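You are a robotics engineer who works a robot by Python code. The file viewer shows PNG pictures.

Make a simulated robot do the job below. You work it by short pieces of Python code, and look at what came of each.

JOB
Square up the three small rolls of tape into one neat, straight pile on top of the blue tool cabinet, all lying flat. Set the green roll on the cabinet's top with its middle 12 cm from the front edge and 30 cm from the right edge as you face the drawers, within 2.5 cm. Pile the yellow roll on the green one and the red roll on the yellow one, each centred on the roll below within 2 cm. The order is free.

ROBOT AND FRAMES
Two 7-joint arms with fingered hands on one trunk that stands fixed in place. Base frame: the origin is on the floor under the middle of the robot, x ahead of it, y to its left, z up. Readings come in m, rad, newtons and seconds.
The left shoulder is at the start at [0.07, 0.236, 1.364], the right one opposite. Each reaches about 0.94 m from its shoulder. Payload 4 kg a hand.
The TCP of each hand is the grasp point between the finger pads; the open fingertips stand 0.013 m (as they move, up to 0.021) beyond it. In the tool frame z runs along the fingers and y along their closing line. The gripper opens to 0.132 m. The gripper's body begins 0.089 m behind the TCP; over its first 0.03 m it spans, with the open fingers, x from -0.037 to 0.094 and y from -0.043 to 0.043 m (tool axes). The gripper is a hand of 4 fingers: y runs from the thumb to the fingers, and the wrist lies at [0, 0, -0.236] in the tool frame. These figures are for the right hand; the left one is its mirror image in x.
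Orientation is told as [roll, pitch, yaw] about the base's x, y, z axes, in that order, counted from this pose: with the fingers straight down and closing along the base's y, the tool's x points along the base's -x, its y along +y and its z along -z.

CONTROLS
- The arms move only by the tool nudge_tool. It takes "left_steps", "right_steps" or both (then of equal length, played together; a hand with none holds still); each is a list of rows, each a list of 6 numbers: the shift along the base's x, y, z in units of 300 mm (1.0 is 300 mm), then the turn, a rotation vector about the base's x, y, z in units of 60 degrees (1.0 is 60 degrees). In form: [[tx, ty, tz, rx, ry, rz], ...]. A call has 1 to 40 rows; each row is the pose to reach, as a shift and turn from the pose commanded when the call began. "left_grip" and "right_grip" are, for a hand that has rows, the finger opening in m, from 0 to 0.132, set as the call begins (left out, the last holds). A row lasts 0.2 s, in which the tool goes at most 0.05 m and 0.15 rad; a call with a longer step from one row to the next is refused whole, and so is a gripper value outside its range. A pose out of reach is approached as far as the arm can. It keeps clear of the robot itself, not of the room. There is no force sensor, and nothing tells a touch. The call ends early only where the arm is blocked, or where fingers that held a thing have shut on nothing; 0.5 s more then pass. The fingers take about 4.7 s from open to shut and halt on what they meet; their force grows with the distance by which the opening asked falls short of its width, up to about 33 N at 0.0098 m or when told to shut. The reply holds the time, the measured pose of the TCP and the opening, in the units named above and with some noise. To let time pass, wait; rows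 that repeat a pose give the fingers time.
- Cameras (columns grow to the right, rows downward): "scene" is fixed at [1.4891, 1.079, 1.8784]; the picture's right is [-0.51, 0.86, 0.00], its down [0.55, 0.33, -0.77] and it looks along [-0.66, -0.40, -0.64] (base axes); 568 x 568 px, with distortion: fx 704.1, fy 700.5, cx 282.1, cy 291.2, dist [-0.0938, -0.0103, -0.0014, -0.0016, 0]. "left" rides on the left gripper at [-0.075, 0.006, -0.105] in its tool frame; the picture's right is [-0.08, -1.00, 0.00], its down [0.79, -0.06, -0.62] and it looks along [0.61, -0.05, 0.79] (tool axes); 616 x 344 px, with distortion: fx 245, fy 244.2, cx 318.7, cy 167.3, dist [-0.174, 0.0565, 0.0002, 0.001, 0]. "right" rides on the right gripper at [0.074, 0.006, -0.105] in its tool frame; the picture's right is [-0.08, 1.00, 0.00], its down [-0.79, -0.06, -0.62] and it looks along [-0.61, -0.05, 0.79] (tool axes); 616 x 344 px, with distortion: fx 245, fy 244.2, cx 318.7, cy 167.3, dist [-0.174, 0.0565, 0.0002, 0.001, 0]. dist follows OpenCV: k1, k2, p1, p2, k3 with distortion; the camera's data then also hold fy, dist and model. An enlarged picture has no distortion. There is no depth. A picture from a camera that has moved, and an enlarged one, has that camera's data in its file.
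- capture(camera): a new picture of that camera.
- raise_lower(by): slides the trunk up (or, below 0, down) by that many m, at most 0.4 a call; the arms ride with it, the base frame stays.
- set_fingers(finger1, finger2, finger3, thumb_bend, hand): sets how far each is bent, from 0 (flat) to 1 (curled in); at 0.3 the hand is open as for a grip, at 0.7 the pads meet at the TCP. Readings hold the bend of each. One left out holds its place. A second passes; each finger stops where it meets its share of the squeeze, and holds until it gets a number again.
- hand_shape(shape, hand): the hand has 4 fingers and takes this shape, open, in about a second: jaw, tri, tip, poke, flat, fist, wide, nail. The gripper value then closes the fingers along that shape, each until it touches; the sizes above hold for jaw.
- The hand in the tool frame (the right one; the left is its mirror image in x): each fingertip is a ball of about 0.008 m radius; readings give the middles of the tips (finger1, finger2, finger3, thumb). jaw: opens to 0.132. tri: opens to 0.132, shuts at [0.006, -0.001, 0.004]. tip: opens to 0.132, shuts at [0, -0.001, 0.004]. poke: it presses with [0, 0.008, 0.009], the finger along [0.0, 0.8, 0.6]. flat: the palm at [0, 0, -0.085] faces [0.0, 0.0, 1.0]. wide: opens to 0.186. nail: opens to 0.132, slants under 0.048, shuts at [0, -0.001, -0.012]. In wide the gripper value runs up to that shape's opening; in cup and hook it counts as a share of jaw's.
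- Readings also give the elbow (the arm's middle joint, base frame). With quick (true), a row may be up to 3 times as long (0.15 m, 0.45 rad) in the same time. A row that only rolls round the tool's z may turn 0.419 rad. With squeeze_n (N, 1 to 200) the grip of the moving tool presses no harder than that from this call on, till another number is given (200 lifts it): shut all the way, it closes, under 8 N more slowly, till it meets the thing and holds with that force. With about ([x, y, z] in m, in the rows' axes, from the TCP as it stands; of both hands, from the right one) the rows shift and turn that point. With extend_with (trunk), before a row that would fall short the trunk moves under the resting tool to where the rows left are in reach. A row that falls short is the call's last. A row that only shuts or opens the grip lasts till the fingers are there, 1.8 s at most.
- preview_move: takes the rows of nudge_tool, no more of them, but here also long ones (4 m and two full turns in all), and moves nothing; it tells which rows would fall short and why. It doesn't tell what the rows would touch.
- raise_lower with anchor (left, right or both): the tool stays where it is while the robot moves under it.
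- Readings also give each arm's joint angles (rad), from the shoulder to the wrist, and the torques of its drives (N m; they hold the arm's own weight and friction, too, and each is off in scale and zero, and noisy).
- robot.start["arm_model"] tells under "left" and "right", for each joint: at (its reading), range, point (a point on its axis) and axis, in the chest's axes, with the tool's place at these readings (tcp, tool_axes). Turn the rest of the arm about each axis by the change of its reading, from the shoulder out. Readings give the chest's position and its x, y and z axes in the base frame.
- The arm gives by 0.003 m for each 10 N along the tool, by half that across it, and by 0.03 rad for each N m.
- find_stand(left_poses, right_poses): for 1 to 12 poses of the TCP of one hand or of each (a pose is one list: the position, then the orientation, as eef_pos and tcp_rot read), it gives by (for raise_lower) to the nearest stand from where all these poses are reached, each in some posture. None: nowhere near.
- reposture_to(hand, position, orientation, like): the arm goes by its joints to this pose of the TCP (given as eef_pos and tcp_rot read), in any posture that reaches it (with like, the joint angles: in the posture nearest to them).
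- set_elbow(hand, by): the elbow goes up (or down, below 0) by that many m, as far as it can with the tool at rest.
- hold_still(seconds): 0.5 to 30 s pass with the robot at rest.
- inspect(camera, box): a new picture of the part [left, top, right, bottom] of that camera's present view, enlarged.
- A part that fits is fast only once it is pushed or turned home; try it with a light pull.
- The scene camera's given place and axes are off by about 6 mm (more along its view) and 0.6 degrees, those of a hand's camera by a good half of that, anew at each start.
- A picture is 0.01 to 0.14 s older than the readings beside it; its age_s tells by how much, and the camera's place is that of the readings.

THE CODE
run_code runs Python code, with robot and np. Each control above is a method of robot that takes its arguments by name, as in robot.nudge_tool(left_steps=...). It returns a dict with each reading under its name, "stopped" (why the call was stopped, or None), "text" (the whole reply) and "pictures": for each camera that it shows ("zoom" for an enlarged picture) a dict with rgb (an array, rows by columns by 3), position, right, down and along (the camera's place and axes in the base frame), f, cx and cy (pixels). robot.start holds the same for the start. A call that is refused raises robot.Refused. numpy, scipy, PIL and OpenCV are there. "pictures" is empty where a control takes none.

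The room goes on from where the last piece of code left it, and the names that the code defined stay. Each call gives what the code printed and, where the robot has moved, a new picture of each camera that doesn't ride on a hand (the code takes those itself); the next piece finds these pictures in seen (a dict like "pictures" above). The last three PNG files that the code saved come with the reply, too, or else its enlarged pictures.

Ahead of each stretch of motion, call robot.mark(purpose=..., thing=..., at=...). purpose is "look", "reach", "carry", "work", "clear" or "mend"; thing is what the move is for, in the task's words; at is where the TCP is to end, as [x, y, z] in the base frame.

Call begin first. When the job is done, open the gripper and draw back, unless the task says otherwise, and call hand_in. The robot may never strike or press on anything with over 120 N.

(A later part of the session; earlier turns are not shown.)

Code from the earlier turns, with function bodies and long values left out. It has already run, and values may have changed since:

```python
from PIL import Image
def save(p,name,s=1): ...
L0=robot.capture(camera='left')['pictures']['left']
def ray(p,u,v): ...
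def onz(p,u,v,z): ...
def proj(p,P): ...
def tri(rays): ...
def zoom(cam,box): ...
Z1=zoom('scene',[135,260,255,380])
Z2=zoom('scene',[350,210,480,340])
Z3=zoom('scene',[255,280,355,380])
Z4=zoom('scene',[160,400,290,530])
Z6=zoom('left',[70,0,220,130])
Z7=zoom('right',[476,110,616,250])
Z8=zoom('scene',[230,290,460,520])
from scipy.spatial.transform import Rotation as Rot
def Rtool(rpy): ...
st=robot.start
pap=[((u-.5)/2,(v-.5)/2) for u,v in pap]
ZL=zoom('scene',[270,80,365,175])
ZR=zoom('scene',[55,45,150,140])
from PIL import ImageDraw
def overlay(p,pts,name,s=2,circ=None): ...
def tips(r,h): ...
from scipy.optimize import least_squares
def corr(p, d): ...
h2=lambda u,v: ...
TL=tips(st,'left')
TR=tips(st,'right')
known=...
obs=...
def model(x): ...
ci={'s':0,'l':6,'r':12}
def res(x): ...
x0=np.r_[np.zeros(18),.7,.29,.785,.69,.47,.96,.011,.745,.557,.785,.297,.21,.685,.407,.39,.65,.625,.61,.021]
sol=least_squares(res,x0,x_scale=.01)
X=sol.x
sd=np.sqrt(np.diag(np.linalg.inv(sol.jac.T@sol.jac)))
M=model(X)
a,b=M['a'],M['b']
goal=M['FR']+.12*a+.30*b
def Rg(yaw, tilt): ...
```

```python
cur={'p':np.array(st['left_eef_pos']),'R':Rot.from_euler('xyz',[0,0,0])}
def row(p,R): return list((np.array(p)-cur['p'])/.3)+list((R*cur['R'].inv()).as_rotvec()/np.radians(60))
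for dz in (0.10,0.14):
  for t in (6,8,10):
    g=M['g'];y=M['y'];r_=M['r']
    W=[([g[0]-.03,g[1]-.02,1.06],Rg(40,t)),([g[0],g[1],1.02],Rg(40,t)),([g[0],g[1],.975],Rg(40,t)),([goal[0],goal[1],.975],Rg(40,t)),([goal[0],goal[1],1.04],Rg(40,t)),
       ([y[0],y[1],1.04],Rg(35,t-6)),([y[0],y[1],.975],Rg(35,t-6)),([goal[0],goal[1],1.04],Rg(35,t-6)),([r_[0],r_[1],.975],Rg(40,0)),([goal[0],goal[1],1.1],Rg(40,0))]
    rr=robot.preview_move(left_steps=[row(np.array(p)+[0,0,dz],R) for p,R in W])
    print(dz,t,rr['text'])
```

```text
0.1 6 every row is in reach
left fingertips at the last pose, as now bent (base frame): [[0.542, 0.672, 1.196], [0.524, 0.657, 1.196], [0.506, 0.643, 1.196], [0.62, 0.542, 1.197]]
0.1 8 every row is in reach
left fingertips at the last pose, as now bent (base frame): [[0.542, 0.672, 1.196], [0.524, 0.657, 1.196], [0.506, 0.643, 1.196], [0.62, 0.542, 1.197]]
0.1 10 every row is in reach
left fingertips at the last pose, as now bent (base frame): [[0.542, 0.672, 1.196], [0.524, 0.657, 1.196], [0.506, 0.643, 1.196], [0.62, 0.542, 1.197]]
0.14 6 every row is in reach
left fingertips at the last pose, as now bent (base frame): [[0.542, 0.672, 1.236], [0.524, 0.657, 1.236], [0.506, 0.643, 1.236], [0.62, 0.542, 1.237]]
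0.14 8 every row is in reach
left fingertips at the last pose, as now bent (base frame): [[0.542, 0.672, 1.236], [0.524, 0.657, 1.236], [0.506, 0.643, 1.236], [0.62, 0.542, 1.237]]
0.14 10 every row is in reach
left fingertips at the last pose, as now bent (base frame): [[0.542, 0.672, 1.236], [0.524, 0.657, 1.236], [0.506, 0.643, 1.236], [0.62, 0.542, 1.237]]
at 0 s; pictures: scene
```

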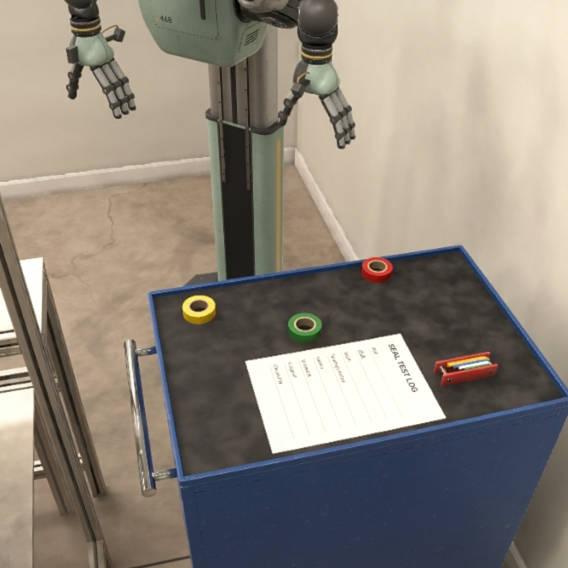

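```python
from scipy.spatial.transform import Slerp
from scipy.special import comb
def bez(ctrl,n=200):
    C=np.array(ctrl,float);k=len(C)-1;t=np.linspace(0,1,n)[:,None]
    return sum(comb(k,i)*t**i*(1-t)**(k-i)*C[i] for i in range(k+1))
def plan(ctrl,R1=None,vmax=.04,wmax=.13,rspan=(0,1),nmin=3):
    P=bez([cur['p']]+list(ctrl));s=np.r_[0,np.cumsum(np.linalg.norm(np.diff(P,axis=0),axis=1))];L=s[-1]
    R1=cur['R'] if R1 is None else R1
    sl=Slerp([0,1],Rot.concatenate([cur['R'],R1]))
    for n in range(nmin,41):
        t=np.arange(0,n+1)/n;u=t*t*(3-2*t)
        Q=np.stack([np.interp(u*L,s,P[:,i]) for i in range(3)],1)
        w=np.clip((u-rspan[0])/(rspan[1]-rspan[0]),0,1);Rs=sl(w)
        if np.linalg.norm(np.diff(Q,axis=0),axis=1).max()<=vmax and (Rs[1:]*Rs[:-1].inv()).magnitude().max()<=wmax: break
    return [(Q[i],Rs[i]) for i in range(1,n+1)]
def show(r):
    print('t',r['clock'],'stopped',r['stopped'])
    for k in ('left_eef_pos','left_tcp_rot','left_opening','left_bend','left_fingertips','left_joint angles','left_joint torques','left_elbow','chest position'): print(' ',k,r.get(k))
    print('  tips',tips(r,'left').round(4).tolist())
def go(W,**kw):
    global last
    last=robot.nudge_tool(left_steps=[[float(v) for v in row(p,R)] for p,R in W],**kw)
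    cur['p'],cur['R']=np.array(W[-1][0]),W[-1][1]
    show(last);print('  aim',cur['p'],cur['R'].as_euler('xyz'))
    return last
g=M['g']
hover=np.array([g[0]-.006,g[1]-.005,1.035])
robot.mark(purpose='reach',thing='green roll of tape',at=[float(g[0]),float(g[1]),0.983])
r=robot.raise_lower(by=-0.12);print(r['text'])
cur['p']=np.array(r['left_eef_pos'])
W=plan([[hover[0]-.05,hover[1]-.03,1.085],hover],Rg(40,7),rspan=(0,.95))
print(len(W),robot.preview_move(left_steps=[row(p,R) for p,R in W])['text'])
```

```text
clock: 2.0
left_eef_pos: [0.317, 0.4614, 1.0818]
left_tcp_rot: [-0.003, 0.001, 0.0]
left_opening: 0.1319
left_shape: jaw
left_bend: [0.3, 0.3, 0.3, 0.3]
left_fingertips: [[-0.0234, 0.0748, 0.0051], [0.0002, 0.0744, 0.0043], [0.0226, 0.0734, 0.0049], [-0.0001, -0.0758, 0.0043]]
left_joint angles: [2.222, -0.271, 1.616, 2.283, 1.229, 0.55, -2.094]
left_joint torques: [14.26, -1.94, -6.03, -3.92, -0.18, -0.06, 0.06]
left_elbow: [0.3433, 0.1704, 1.4459]
right_eef_pos: [0.4847, 0.0299, 1.1064]
right_tcp_rot: [-0.001, 0.001, 0.001]
right_opening: 0.132
right_shape: jaw
right_bend: [0.3, 0.3, 0.3, 0.3]
right_fingertips: [[0.0228, 0.074, 0.0052], [0.0, 0.0742, 0.0052], [-0.023, 0.0742, 0.0047], [-0.0003, -0.0744, 0.0045]]
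right_joint angles: [2.122, 0.103, -1.733, 1.588, -1.459, 0.545, 1.471]
right_joint torques: [17.73, 3.31, 7.48, -2.91, 0.08, -0.14, 0.12]
right_elbow: [0.3688, -0.2412, 1.4226]
trunk travel left (down, up): [-0.723, 0.217]
chest position: [0.0038, 0.0002, 1.2442]
chest axes: [[1.0, 0.0, -0.003], [0.0, 1.0, -0.0009], [0.003, 0.0009, 1.0]]
14 every row is in reach
left fingertips at the last pose, as now bent (base frame): [[0.592, 0.689, 1.033], [0.574, 0.674, 1.03], [0.557, 0.66, 1.027], [0.671, 0.559, 1.031]]
at 2 s; pictures: scene
```

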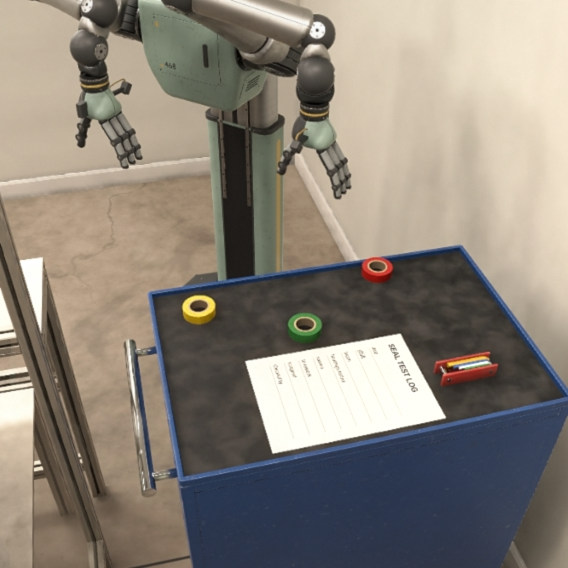

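```python
st1=r
ZL1=zoom('scene',[265,115,360,210]);ZR1=zoom('scene',[60,85,155,180])
go(W,left_grip=0.092)
st2=last
L2=robot.capture(camera='left')['pictures']['left'];save(L2,'a.png',2)
ZS2=zoom('scene',[250,240,370,360]);overlay(corr(ZS2,X[:6]),tips(st2,'left'),'b.png',2,.008)
```

```text
t 5.9 stopped None
  left_eef_pos [0.6215, 0.6168, 1.0364]
  left_tcp_rot [-0.003, -0.118, 0.694]
  left_opening 0.0923
  left_bend [0.42, 0.42, 0.42, 0.43]
  left_fingertips [[-0.023, 0.0539, 0.0048], [0.0001, 0.0539, 0.0045], [0.0238, 0.0537, 0.0049], [-0.0011, -0.0565, 0.0041]]
  left_joint angles [2.058, 0.382, 2.272, 0.881, 0.981, 0.817, -0.724]
  left_joint torques [22.46, -6.18, -3.12, -6.53, -0.23, 0.03, -0.03]
  left_elbow [0.3568, 0.39, 1.3726]
  chest position [0.0054, 0.0012, 1.2436]
  tips [[0.605, 0.6732, 1.0342], [0.5874, 0.6585, 1.0318], [0.5695, 0.6433, 1.0286], [0.6588, 0.5744, 1.0326]]
  aim [0.6226 0.6185 1.035 ] [ 0.     -0.1222  0.6981]
at 6 s; pictures: scene, a.png, b.png
```

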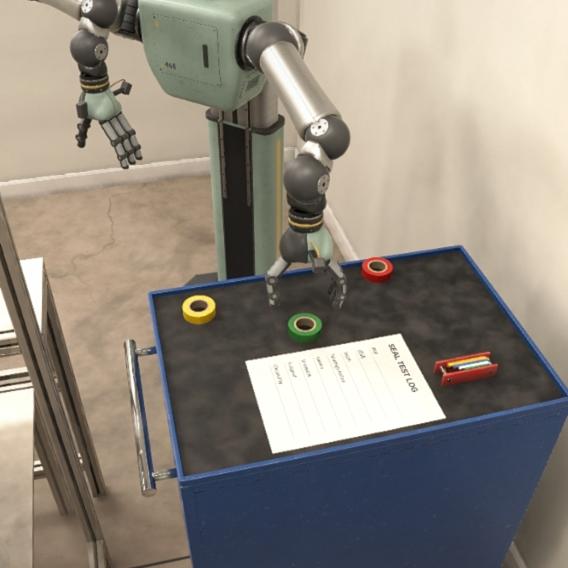

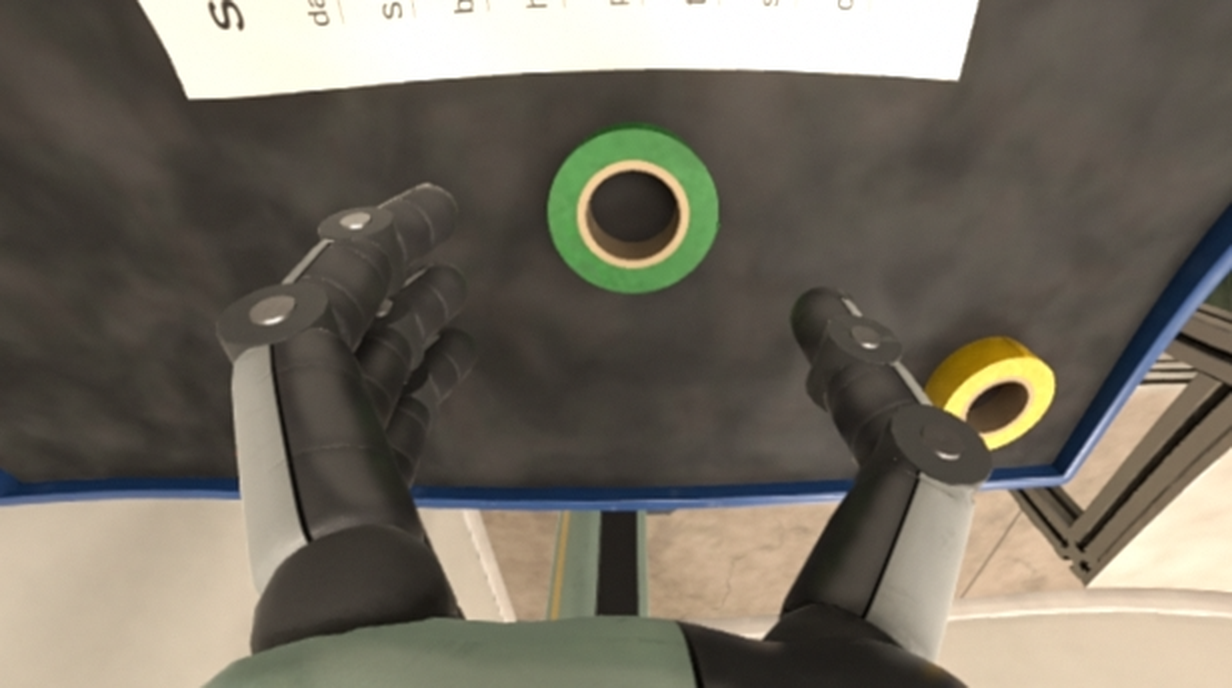

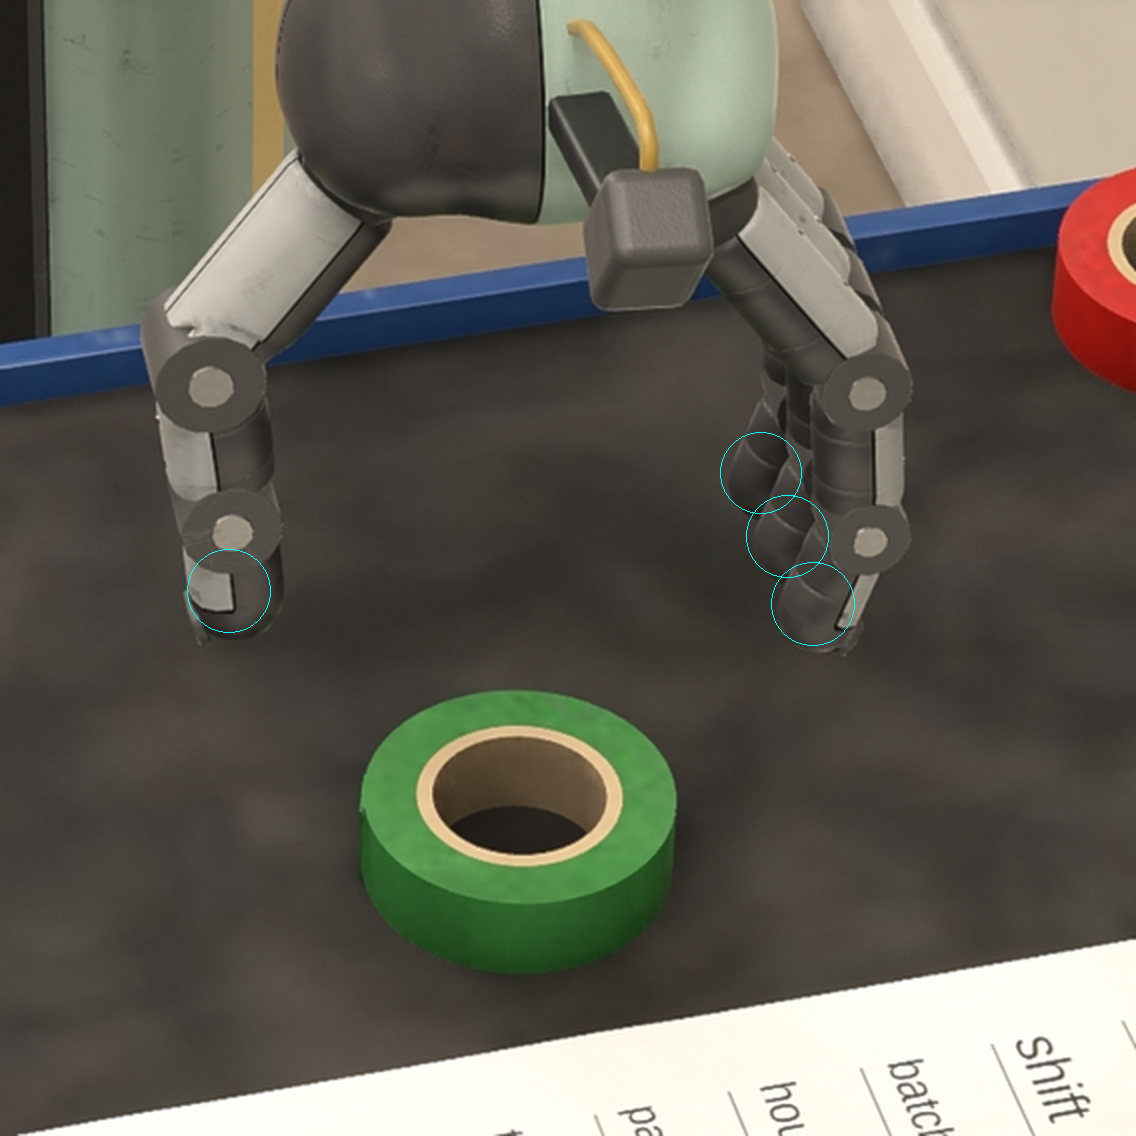

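```python
T2=tips(st2,'left')
known+=[('s',ZS2,T2[0],h2(817,608),.001),('s',ZS2,T2[3],h2(235,592),.001)]
obs+=[('l',L2,'g',h2(633.5,214),.003),('l',L2,'p1',h2(188,99.5),.003),('l',L2,'p0',h2(960,80.5),.003),('l',L2,'FR',h2(1068,485),.005),('l',L2,'y',h2(997,407),.006)]
_res=res
def res(x):
    r=_res(x);r[-1]=(x[36]-.019)/.0005;return r
sol=least_squares(res,X,x_scale=.01);X=sol.x
sd=np.sqrt(np.diag(np.linalg.inv(sol.jac.T@sol.jac)))
print(X[:18].reshape(3,6));print(X[18:]);print(sd[18:]);print(np.round(sol.fun,1));M=model(X);print(M)
def ring(c,r,z,n=48):
    t=np.linspace(0,2*np.pi,n,endpoint=False);return np.stack([c[0]+r*np.cos(t),c[1]+r*np.sin(t),np.full(n,z)],1)
zt=X[23]
pts=np.vstack([ring(M[k],.0312,z) for k in 'gyr' for z in (zt,zt+.019)])
overlay(corr(L2,X[6:12]),pts,'a.png');overlay(corr(ZS2,X[:6]),pts,'b.png')
a,b=M['a'],M['b'];goal=M['FR']+.12*a+.30*b;print(goal)
```

```text
[[ 0.0011 -0.0012  0.0122 -0.0072  0.0062 -0.0046]
 [ 0.0004  0.0008 -0.0001 -0.0018  0.0017 -0.0037]
 [-0.0009  0.0008 -0.001  -0.0035  0.0003  0.0042]]
[0.698  0.3031 0.7848 0.6803 0.46   0.957  0.01   0.75   0.568  0.7873
 0.299  0.2113 0.6873 0.4217 0.3944 0.6626 0.6265 0.6217 0.019 ]
[0.0017 0.0015 0.0025 0.0022 0.0019 0.0016 0.0008 0.0012 0.0011 0.0021
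 0.0011 0.0008 0.0015 0.0015 0.0022 0.0012 0.0014 0.0011 0.0005]
[ 0.6 -0.3  0.2 -0.7 -0.3 -0.6  0.  -0.1 -0.1  0.1 -0.1  0.3 -0.2  0.4
  0.4  0.4 -0.1 -0.4 -0.5  0.1  0.4 -0.2 -0.4  0.2  0.6 -0.1 -0.2  0.3
 -1.   1.  -0.4 -0.4 -0.2  0.9  0.5 -0.1 -0.2 -0.3 -0.3 -0.6  0.6  0.4
  0.1  0.  -0.  -0.   0.   0.3 -0.   0.2  0.1  0.  -0.1 -0.3  0.3 -0.2
  0.2  0.1  0.3 -0.3  1.5 -1.   0.9 -0.7  0.2  0.4 -0.  -0.4  0.4 -0.9
 -0.4  0.4 -0.3 -0.9  0.1  1.1 -0.5  0.1]
{'FR': array([0.698 , 0.3031, 0.967 ]), 'FL': array([0.2172, 0.7844, 0.967 ]), 'BR': array([1.0234, 0.6282, 0.967 ]), 'BL': array([0.5426, 1.1095, 0.967 ]), 'a': array([0.7075, 0.7067, 0.    ]), 'b': array([-0.7067,  0.7075,  0.    ]), 'p0': array([0.75  , 0.568 , 0.9575]), 'p1': array([0.5381, 0.779 , 0.9575]), 'p2': array([0.6873, 0.9287, 0.9575]), 'p3': array([0.8991, 0.7177, 0.9575]), 'y': array([0.6873, 0.4217, 0.976 ]), 'r': array([0.3944, 0.6626, 0.976 ]), 'g': array([0.6265, 0.6217, 0.976 ])}
[0.5708 0.6002 0.967 ]
at 6 s; pictures: a.png, b.png
```

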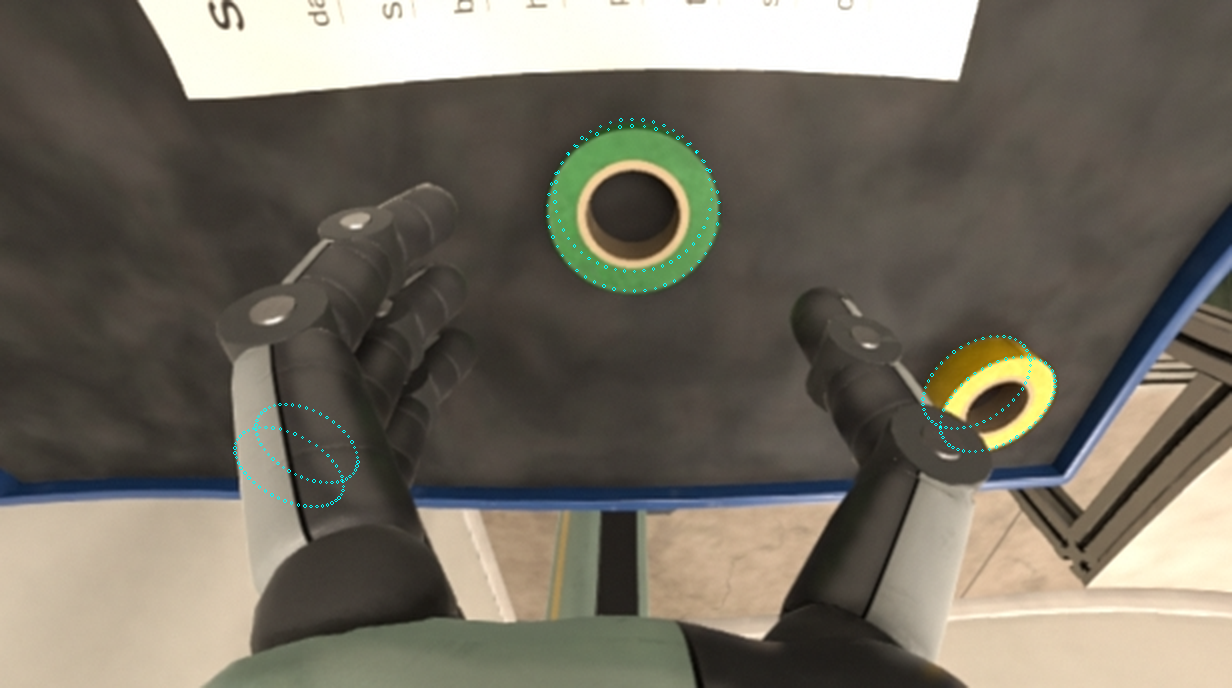

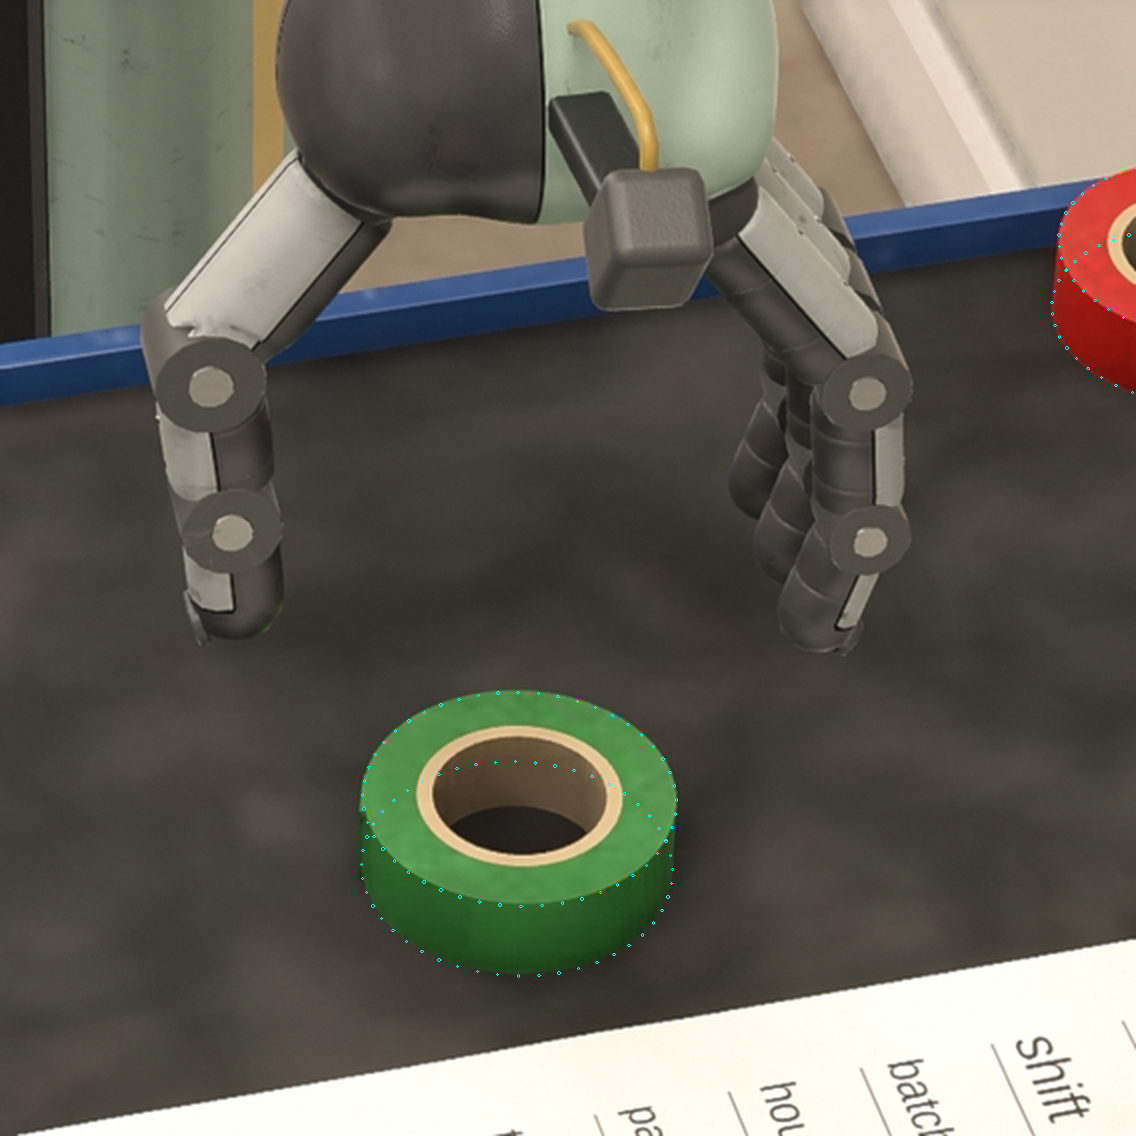

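```python
g=M['g']
pg=np.array([g[0]+.0002,g[1]+.0006,0.9738])
robot.mark(purpose='reach',thing='green roll of tape',at=pg.tolist())
W=plan([[pg[0],pg[1],1.01],pg],Rg(40,6),vmax=.018,rspan=(0,.6))
pv=robot.preview_move(left_steps=[row(p,R) for p,R in W])['text'];print(len(W),pv)
assert 'every row' in pv
go(W)
assert last['stopped'] is None
L3=robot.capture(camera='left')['pictures']['left'];save(L3,'a.png',2)
ZS3=zoom('scene',[250,260,370,380]);overlay(corr(ZS3,X[:6]),tips(last,'left'),'b.png',2,.008)
```

```text
6 every row is in reach
left fingertips at the last pose, as now bent (base frame): [[0.609, 0.678, 0.971], [0.591, 0.663, 0.969], [0.574, 0.648, 0.966], [0.662, 0.579, 0.97]]
t 7.6 stopped None
  left_eef_pos [0.6271, 0.6176, 0.9881]
  left_tcp_rot [0.052, -0.098, 0.69]
  left_opening 0.0945
  left_bend [0.42, 0.42, 0.37, 0.41]
  left_fingertips [[-0.023, 0.0539, 0.0048], [0.0001, 0.0539, 0.0045], [0.0235, 0.062, 0.0024], [-0.0011, -0.0565, 0.0041]]
  left_joint angles [1.927, 0.421, 2.346, 0.759, 0.932, 0.857, -0.702]
  left_joint torques [7.8, 0.05, -0.14, 1.41, 0.15, -1.17, 0.16]
  left_elbow [0.366, 0.3977, 1.3306]
  chest position [0.0017, -0.0028, 1.2453]
  tips [[0.6105, 0.674, 0.9884], [0.5927, 0.6593, 0.9864], [0.5695, 0.6505, 0.9866], [0.6643, 0.5754, 0.9812]]
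  aim [0.6267 0.6223 0.9738] [ 0.     -0.1047  0.6981]
at 8 s; pictures: scene, a.png, b.png
```

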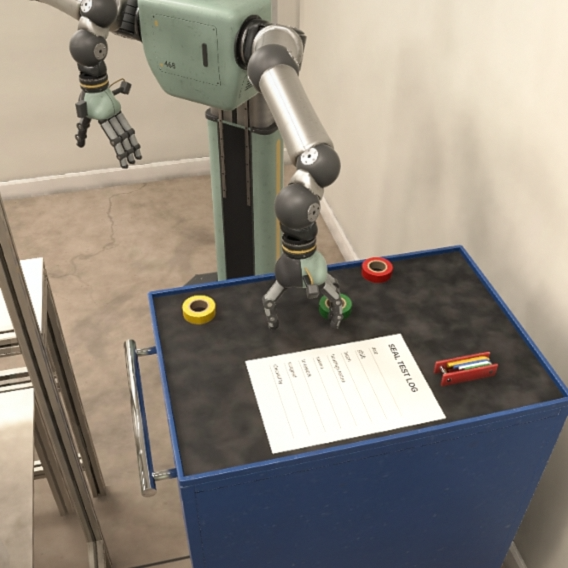

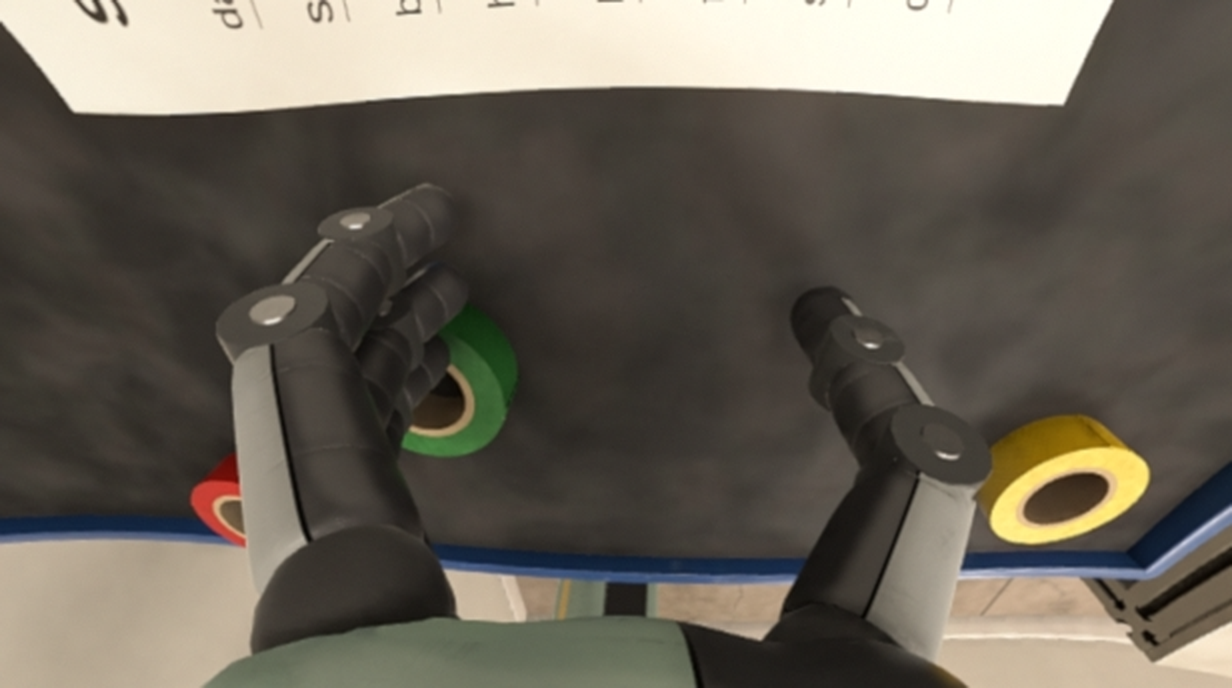

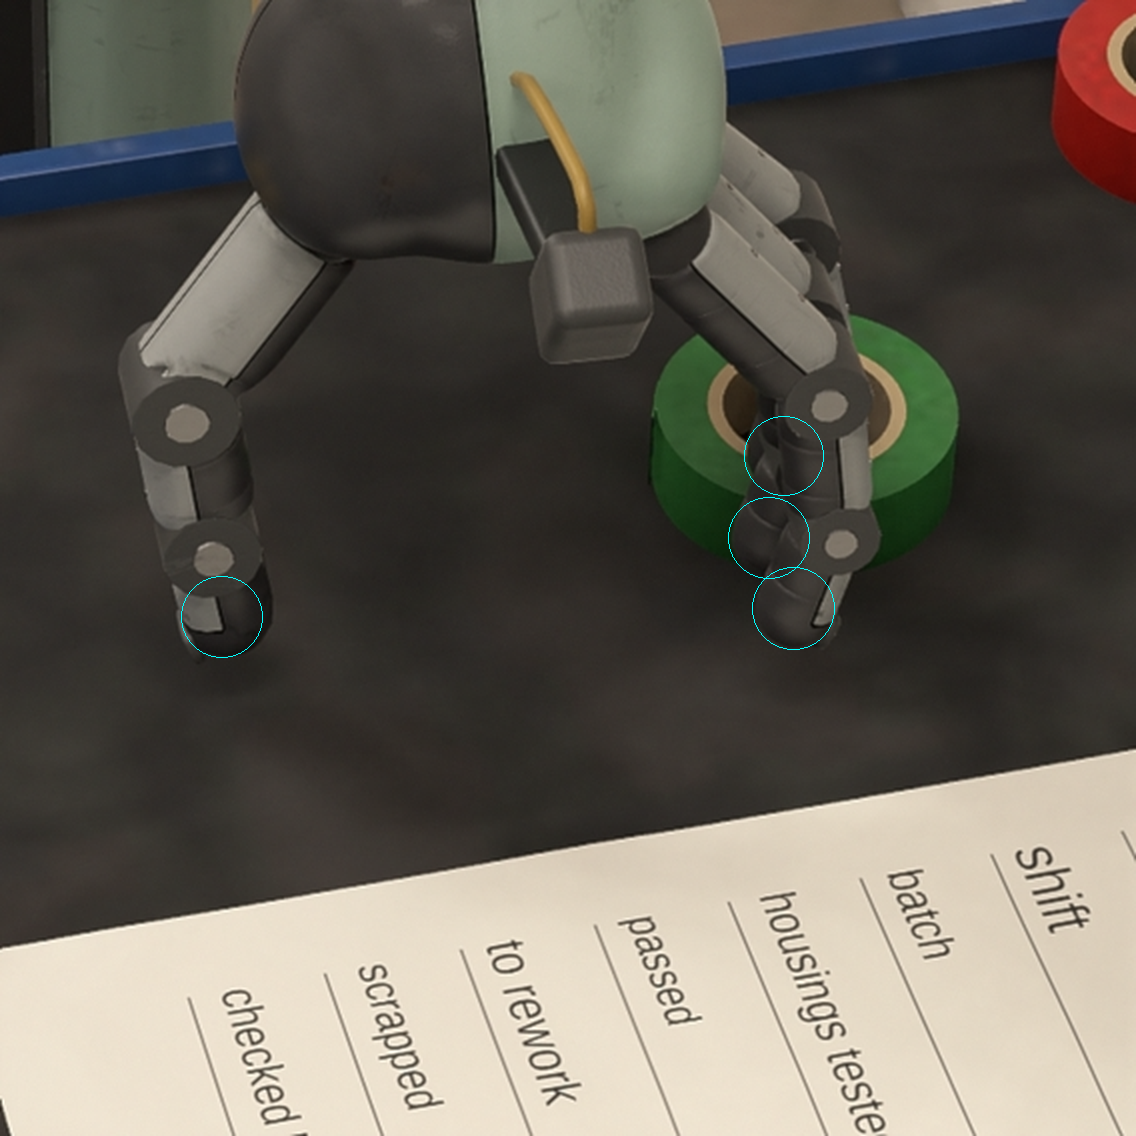

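```python
print(last['text'])
st3=last
c=corr(ZS3,X[:6])
g1=onz(c,*h2(807,407),zt+.019);g2=onz(corr(L3,X[6:12]),*h2(430,395),zt+.019);print(g1,g2)
pts=np.vstack([ring(k,.0312,z) for k in (g1,M['y'],M['r']) for z in (zt,zt+.019)])
overlay(corr(L3,X[6:12]),pts,'a.png');overlay(c,pts,'b.png')
S3=robot.capture(camera='scene')['pictures']['scene'];overlay(corr(S3,X[:6]),pts[::3],'c.png')
```

```text
clock: 7.6
left_eef_pos: [0.6271, 0.6176, 0.9881]
left_tcp_rot: [0.052, -0.098, 0.69]
left_opening: 0.0945
left_shape: jaw
left_bend: [0.42, 0.42, 0.37, 0.41]
left_fingertips: [[-0.023, 0.0539, 0.0048], [0.0001, 0.0539, 0.0045], [0.0235, 0.062, 0.0024], [-0.0011, -0.0565, 0.0041]]
left_joint angles: [1.927, 0.421, 2.346, 0.759, 0.932, 0.857, -0.702]
left_joint torques: [7.8, 0.05, -0.14, 1.41, 0.15, -1.17, 0.16]
left_elbow: [0.366, 0.3977, 1.3306]
right_eef_pos: [0.4828, 0.0274, 1.1048]
right_tcp_rot: [0.001, 0.0, 0.001]
right_opening: 0.132
right_shape: jaw
right_bend: [0.3, 0.3, 0.3, 0.3]
right_fingertips: [[0.0228, 0.074, 0.0052], [0.0, 0.0742, 0.0052], [-0.023, 0.0742, 0.0047], [-0.0003, -0.0744, 0.0045]]
right_joint angles: [2.119, 0.101, -1.735, 1.588, -1.457, 0.543, 1.471]
right_joint torques: [18.95, 2.94, 7.41, -3.59, -0.05, 0.16, 0.01]
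right_elbow: [0.3711, -0.2402, 1.4239]
left joints allow a turn about the tool's z of: [2.793, -4.014]
trunk travel left (down, up): [-0.723, 0.217]
chest position: [0.0017, -0.0028, 1.2453]
chest axes: [[1.0, -0.0002, -0.0017], [0.0002, 1.0, 0.0014], [0.0017, -0.0014, 1.0]]
[0.5428 0.6424 0.976 ] [0.5443 0.6391 0.976 ]
at 8 s; pictures: a.png, b.png, c.png
```

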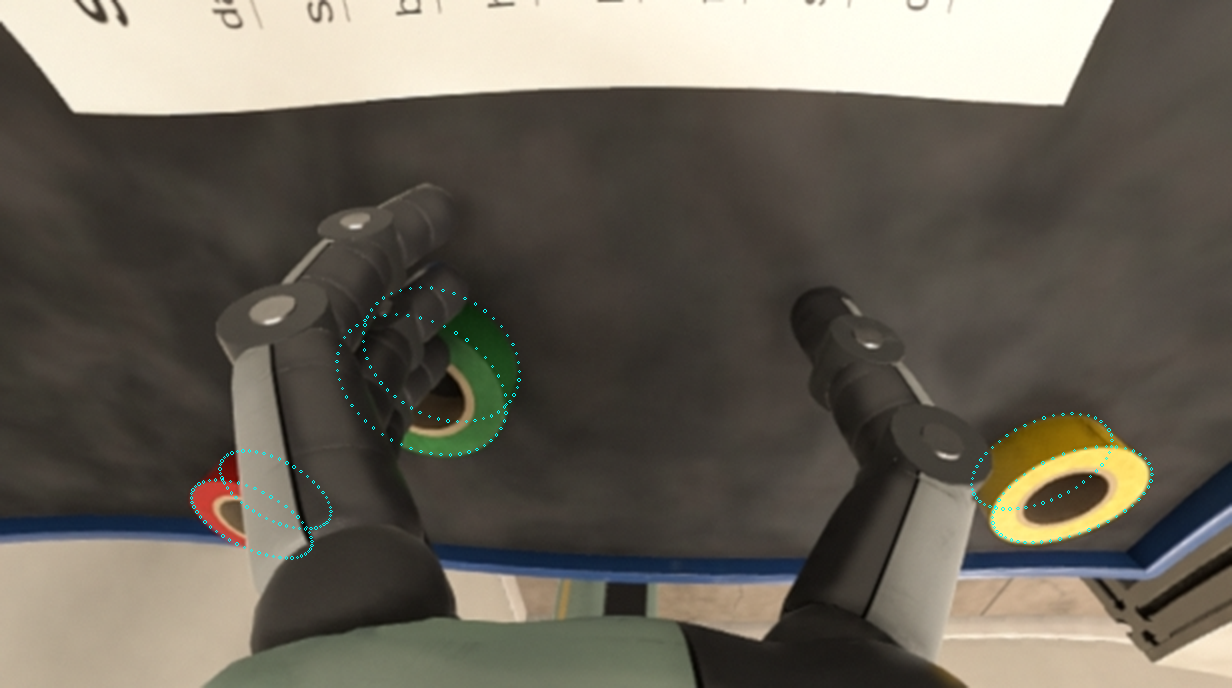

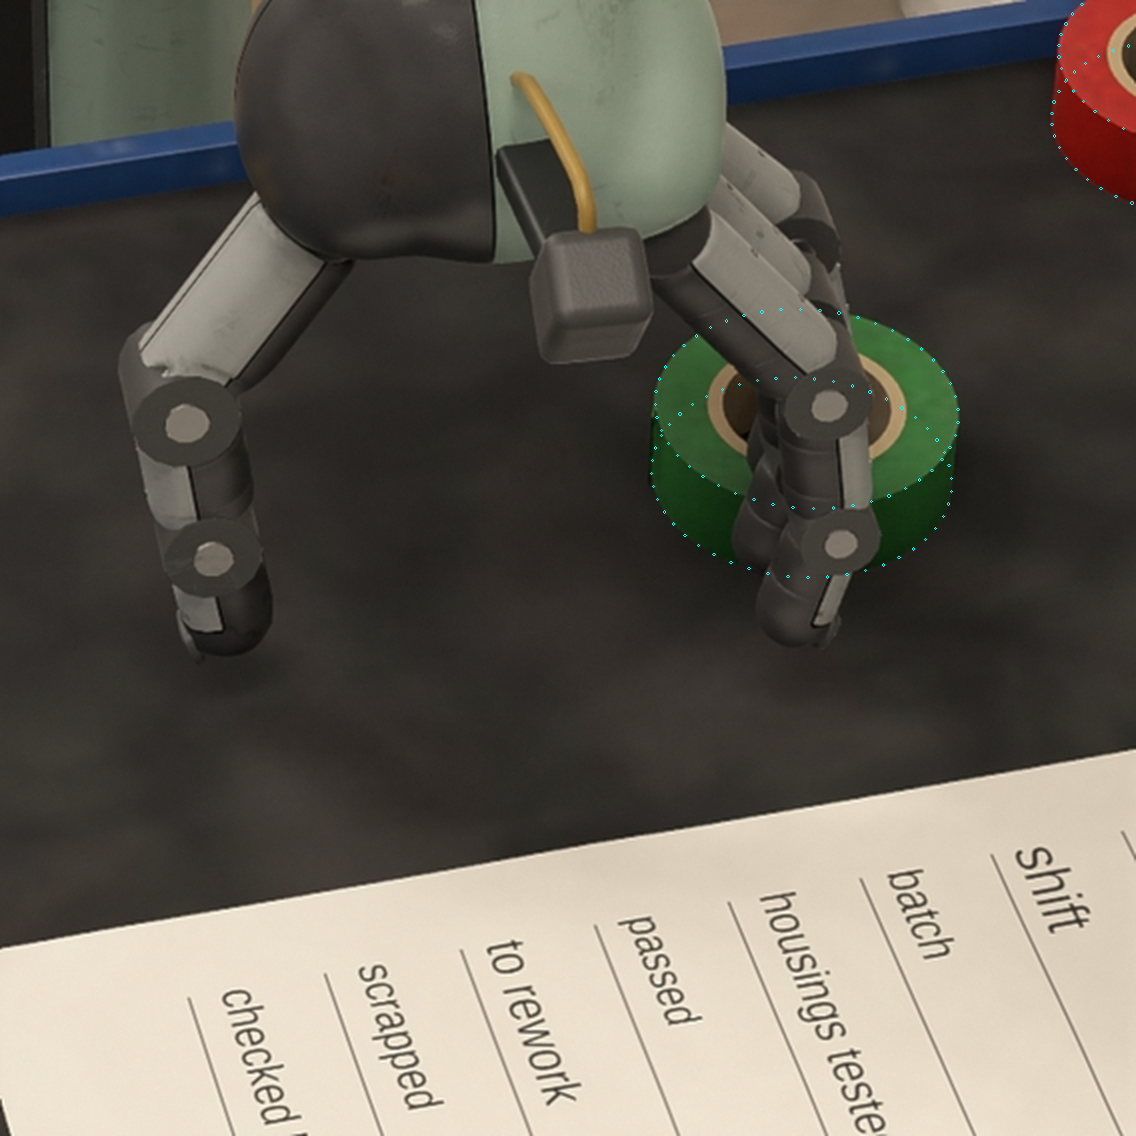

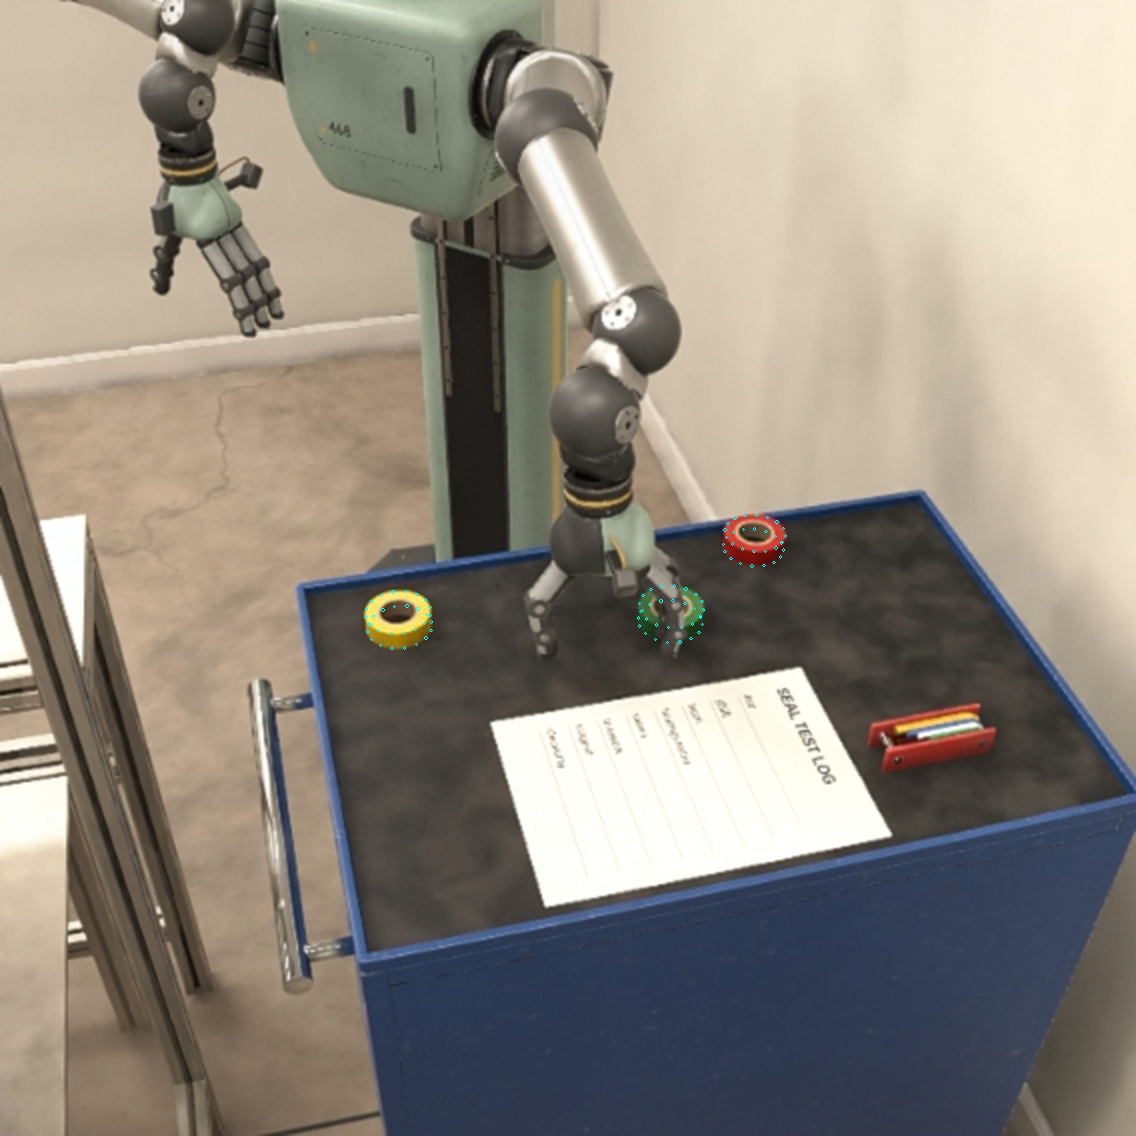

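```python
hv=np.array([g1[0],g1[1],1.008])
robot.mark(purpose='mend',thing='green roll of tape',at=hv.tolist())
p0=cur['p']
W=plan([[p0[0],p0[1],1.02],[p0[0],p0[1],1.035],[hv[0],hv[1],1.035],hv],Rg(42,0),vmax=.025,rspan=(.25,.9))
print(np.array([p for p,R in W]))
pv=robot.preview_move(left_steps=[row(p,R) for p,R in W])['text'];print(len(W),pv)
assert 'every row' in pv
go(W)
L4=robot.capture(camera='left')['pictures']['left'];overlay(corr(L4,X[6:12]),pts,'a.png')
ZS4=zoom('scene',[275,240,395,360]);overlay(corr(ZS4,X[:6]),pts,'b.png')
```

```text
[[0.6267 0.6223 0.9795]
 [0.626  0.6225 0.9945]
 [0.6194 0.6241 1.0143]
 [0.5991 0.6289 1.0261]
 [0.5756 0.6345 1.0273]
 [0.5555 0.6393 1.0225]
 [0.5442 0.642  1.0134]
 [0.5428 0.6424 1.008 ]]
8 every row is in reach
left fingertips at the last pose, as now bent (base frame): [[0.523, 0.697, 1.003], [0.506, 0.681, 1.003], [0.483, 0.672, 1.006], [0.579, 0.6, 1.004]]
t 9.6 stopped None
  left_eef_pos [0.5431, 0.6403, 1.0068]
  left_tcp_rot [-0.001, 0.002, 0.728]
  left_opening 0.0915
  left_bend [0.42, 0.42, 0.42, 0.43]
  left_fingertips [[-0.023, 0.0539, 0.0048], [0.0001, 0.0539, 0.0045], [0.0232, 0.0541, 0.0049], [-0.0011, -0.0565, 0.0041]]
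  left_joint angles [2.08, 0.431, 2.197, 1.023, 1.033, 0.817, -0.805]
  left_joint torques [20.86, -7.94, -3.84, -5.92, -0.12, 0.11, -0.01]
  left_elbow [0.3463, 0.4021, 1.373]
  chest position [0.0054, 0.0032, 1.2427]
  tips [[0.5244, 0.6958, 1.0019], [0.5072, 0.6805, 1.0022], [0.4898, 0.6652, 1.0019], [0.5815, 0.5988, 1.0028]]
  aim [0.5428 0.6424 1.008 ] [0.    0.    0.733]
at 10 s; pictures: scene, a.png, b.png
```

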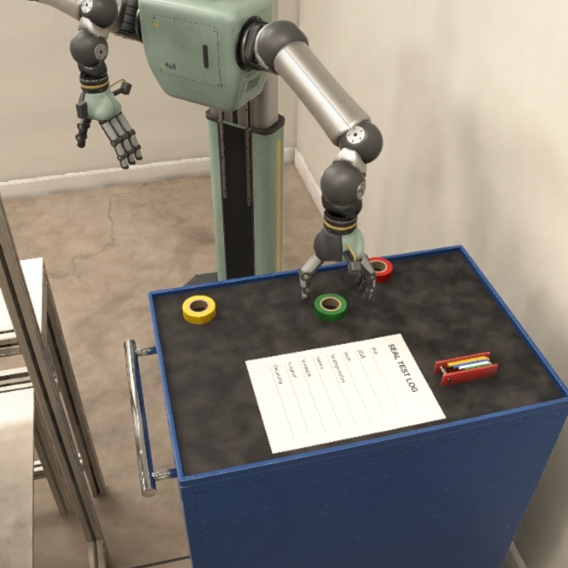

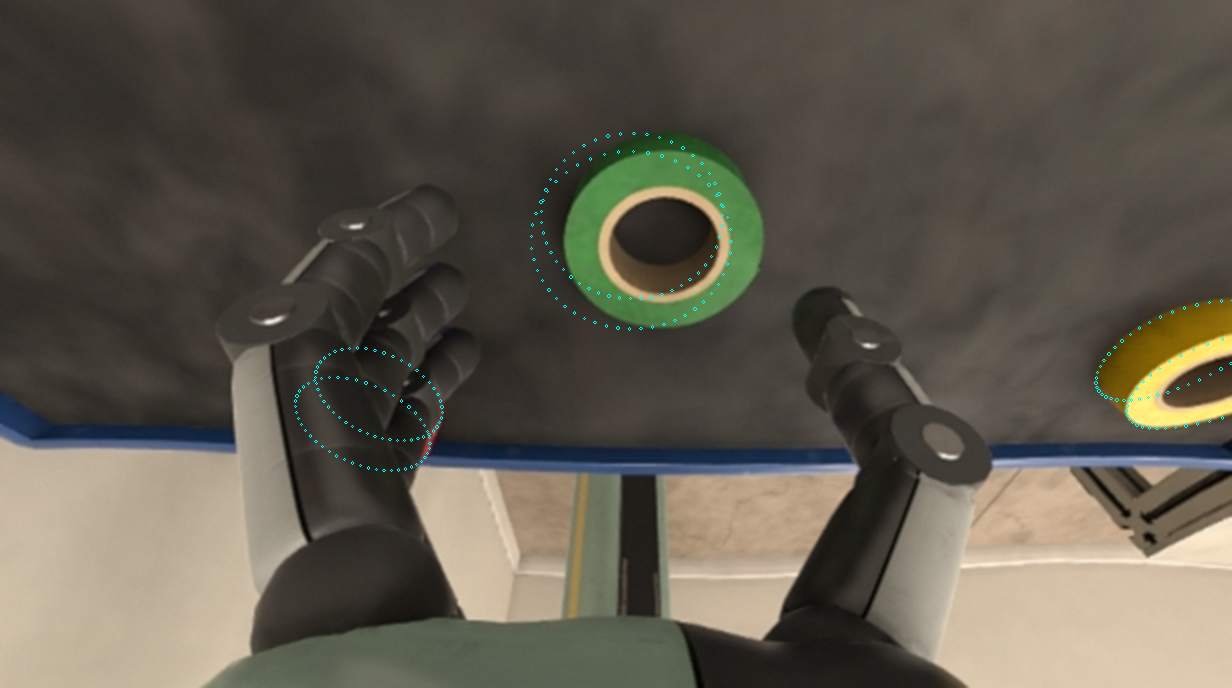

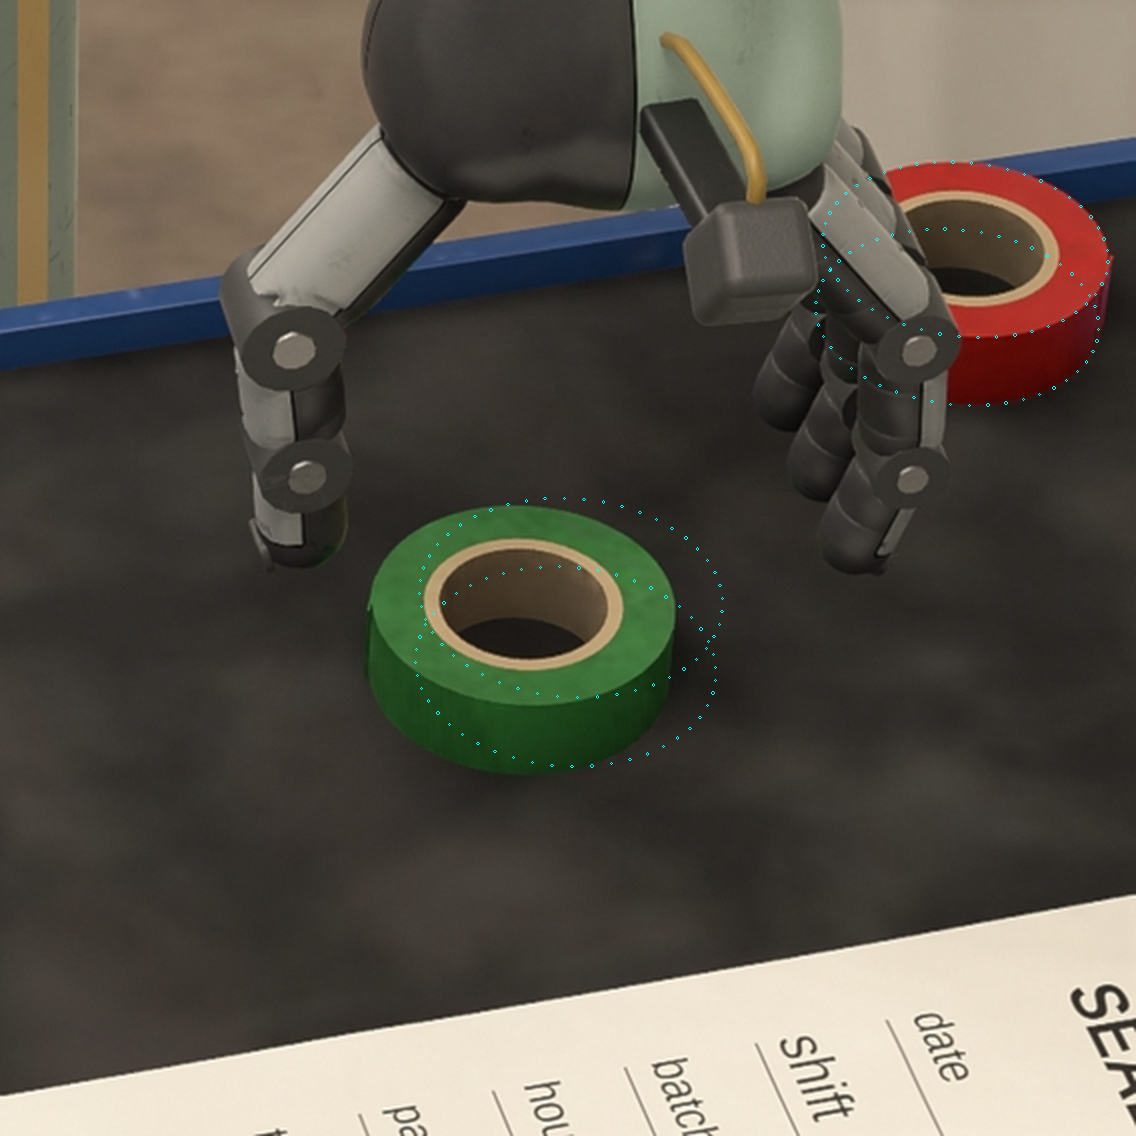

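```python
ga=onz(corr(ZS4,X[:6]),*h2(523.5,604),zt+.019);gb=onz(corr(L4,X[6:12]),*h2(664.5,247),zt+.019);print(ga,gb)
g=(ga+gb)/2
pg=np.array([g[0],g[1]+.0015,0.9735])
robot.mark(purpose='reach',thing='green roll of tape',at=pg.tolist())
W=plan([[pg[0],pg[1],1.0],[pg[0],pg[1],.995],pg],vmax=.013)
go(W)
pts=np.vstack([ring(k,.0312,z) for k in (g,M['y'],M['r']) for z in (zt,zt+.019)])
L5=robot.capture(camera='left')['pictures']['left'];overlay(corr(L5,X[6:12]),pts,'a.png')
ZS5=zoom('scene',[275,240,395,360]);overlay(corr(ZS5,X[:6]),pts,'b.png')
```

```text
[0.5501 0.6352 0.976 ] [0.5511 0.636  0.976 ]
t 10.8 stopped None
  left_eef_pos [0.5491, 0.6356, 0.9738]
  left_tcp_rot [0.006, 0.001, 0.731]
  left_opening 0.0921
  left_bend [0.42, 0.42, 0.42, 0.43]
  left_fingertips [[-0.0231, 0.055, 0.005], [0.0005, 0.0548, 0.0049], [0.0232, 0.0541, 0.0049], [-0.0011, -0.0565, 0.0041]]
  left_joint angles [2.005, 0.431, 2.229, 1.004, 1.005, 0.77, -0.801]
  left_joint torques [19.02, -6.03, -3.43, -5.05, -0.07, 0.04, 0.04]
  left_elbow [0.3548, 0.4032, 1.3536]
  chest position [0.0043, 0.0005, 1.2424]
  tips [[0.5296, 0.692, 0.9691], [0.5121, 0.6761, 0.9692], [0.4957, 0.6604, 0.9692], [0.5876, 0.5943, 0.9694]]
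  aim [0.5506 0.6371 0.9735] [0.    0.    0.733]
at 11 s; pictures: scene, a.png, b.png
```

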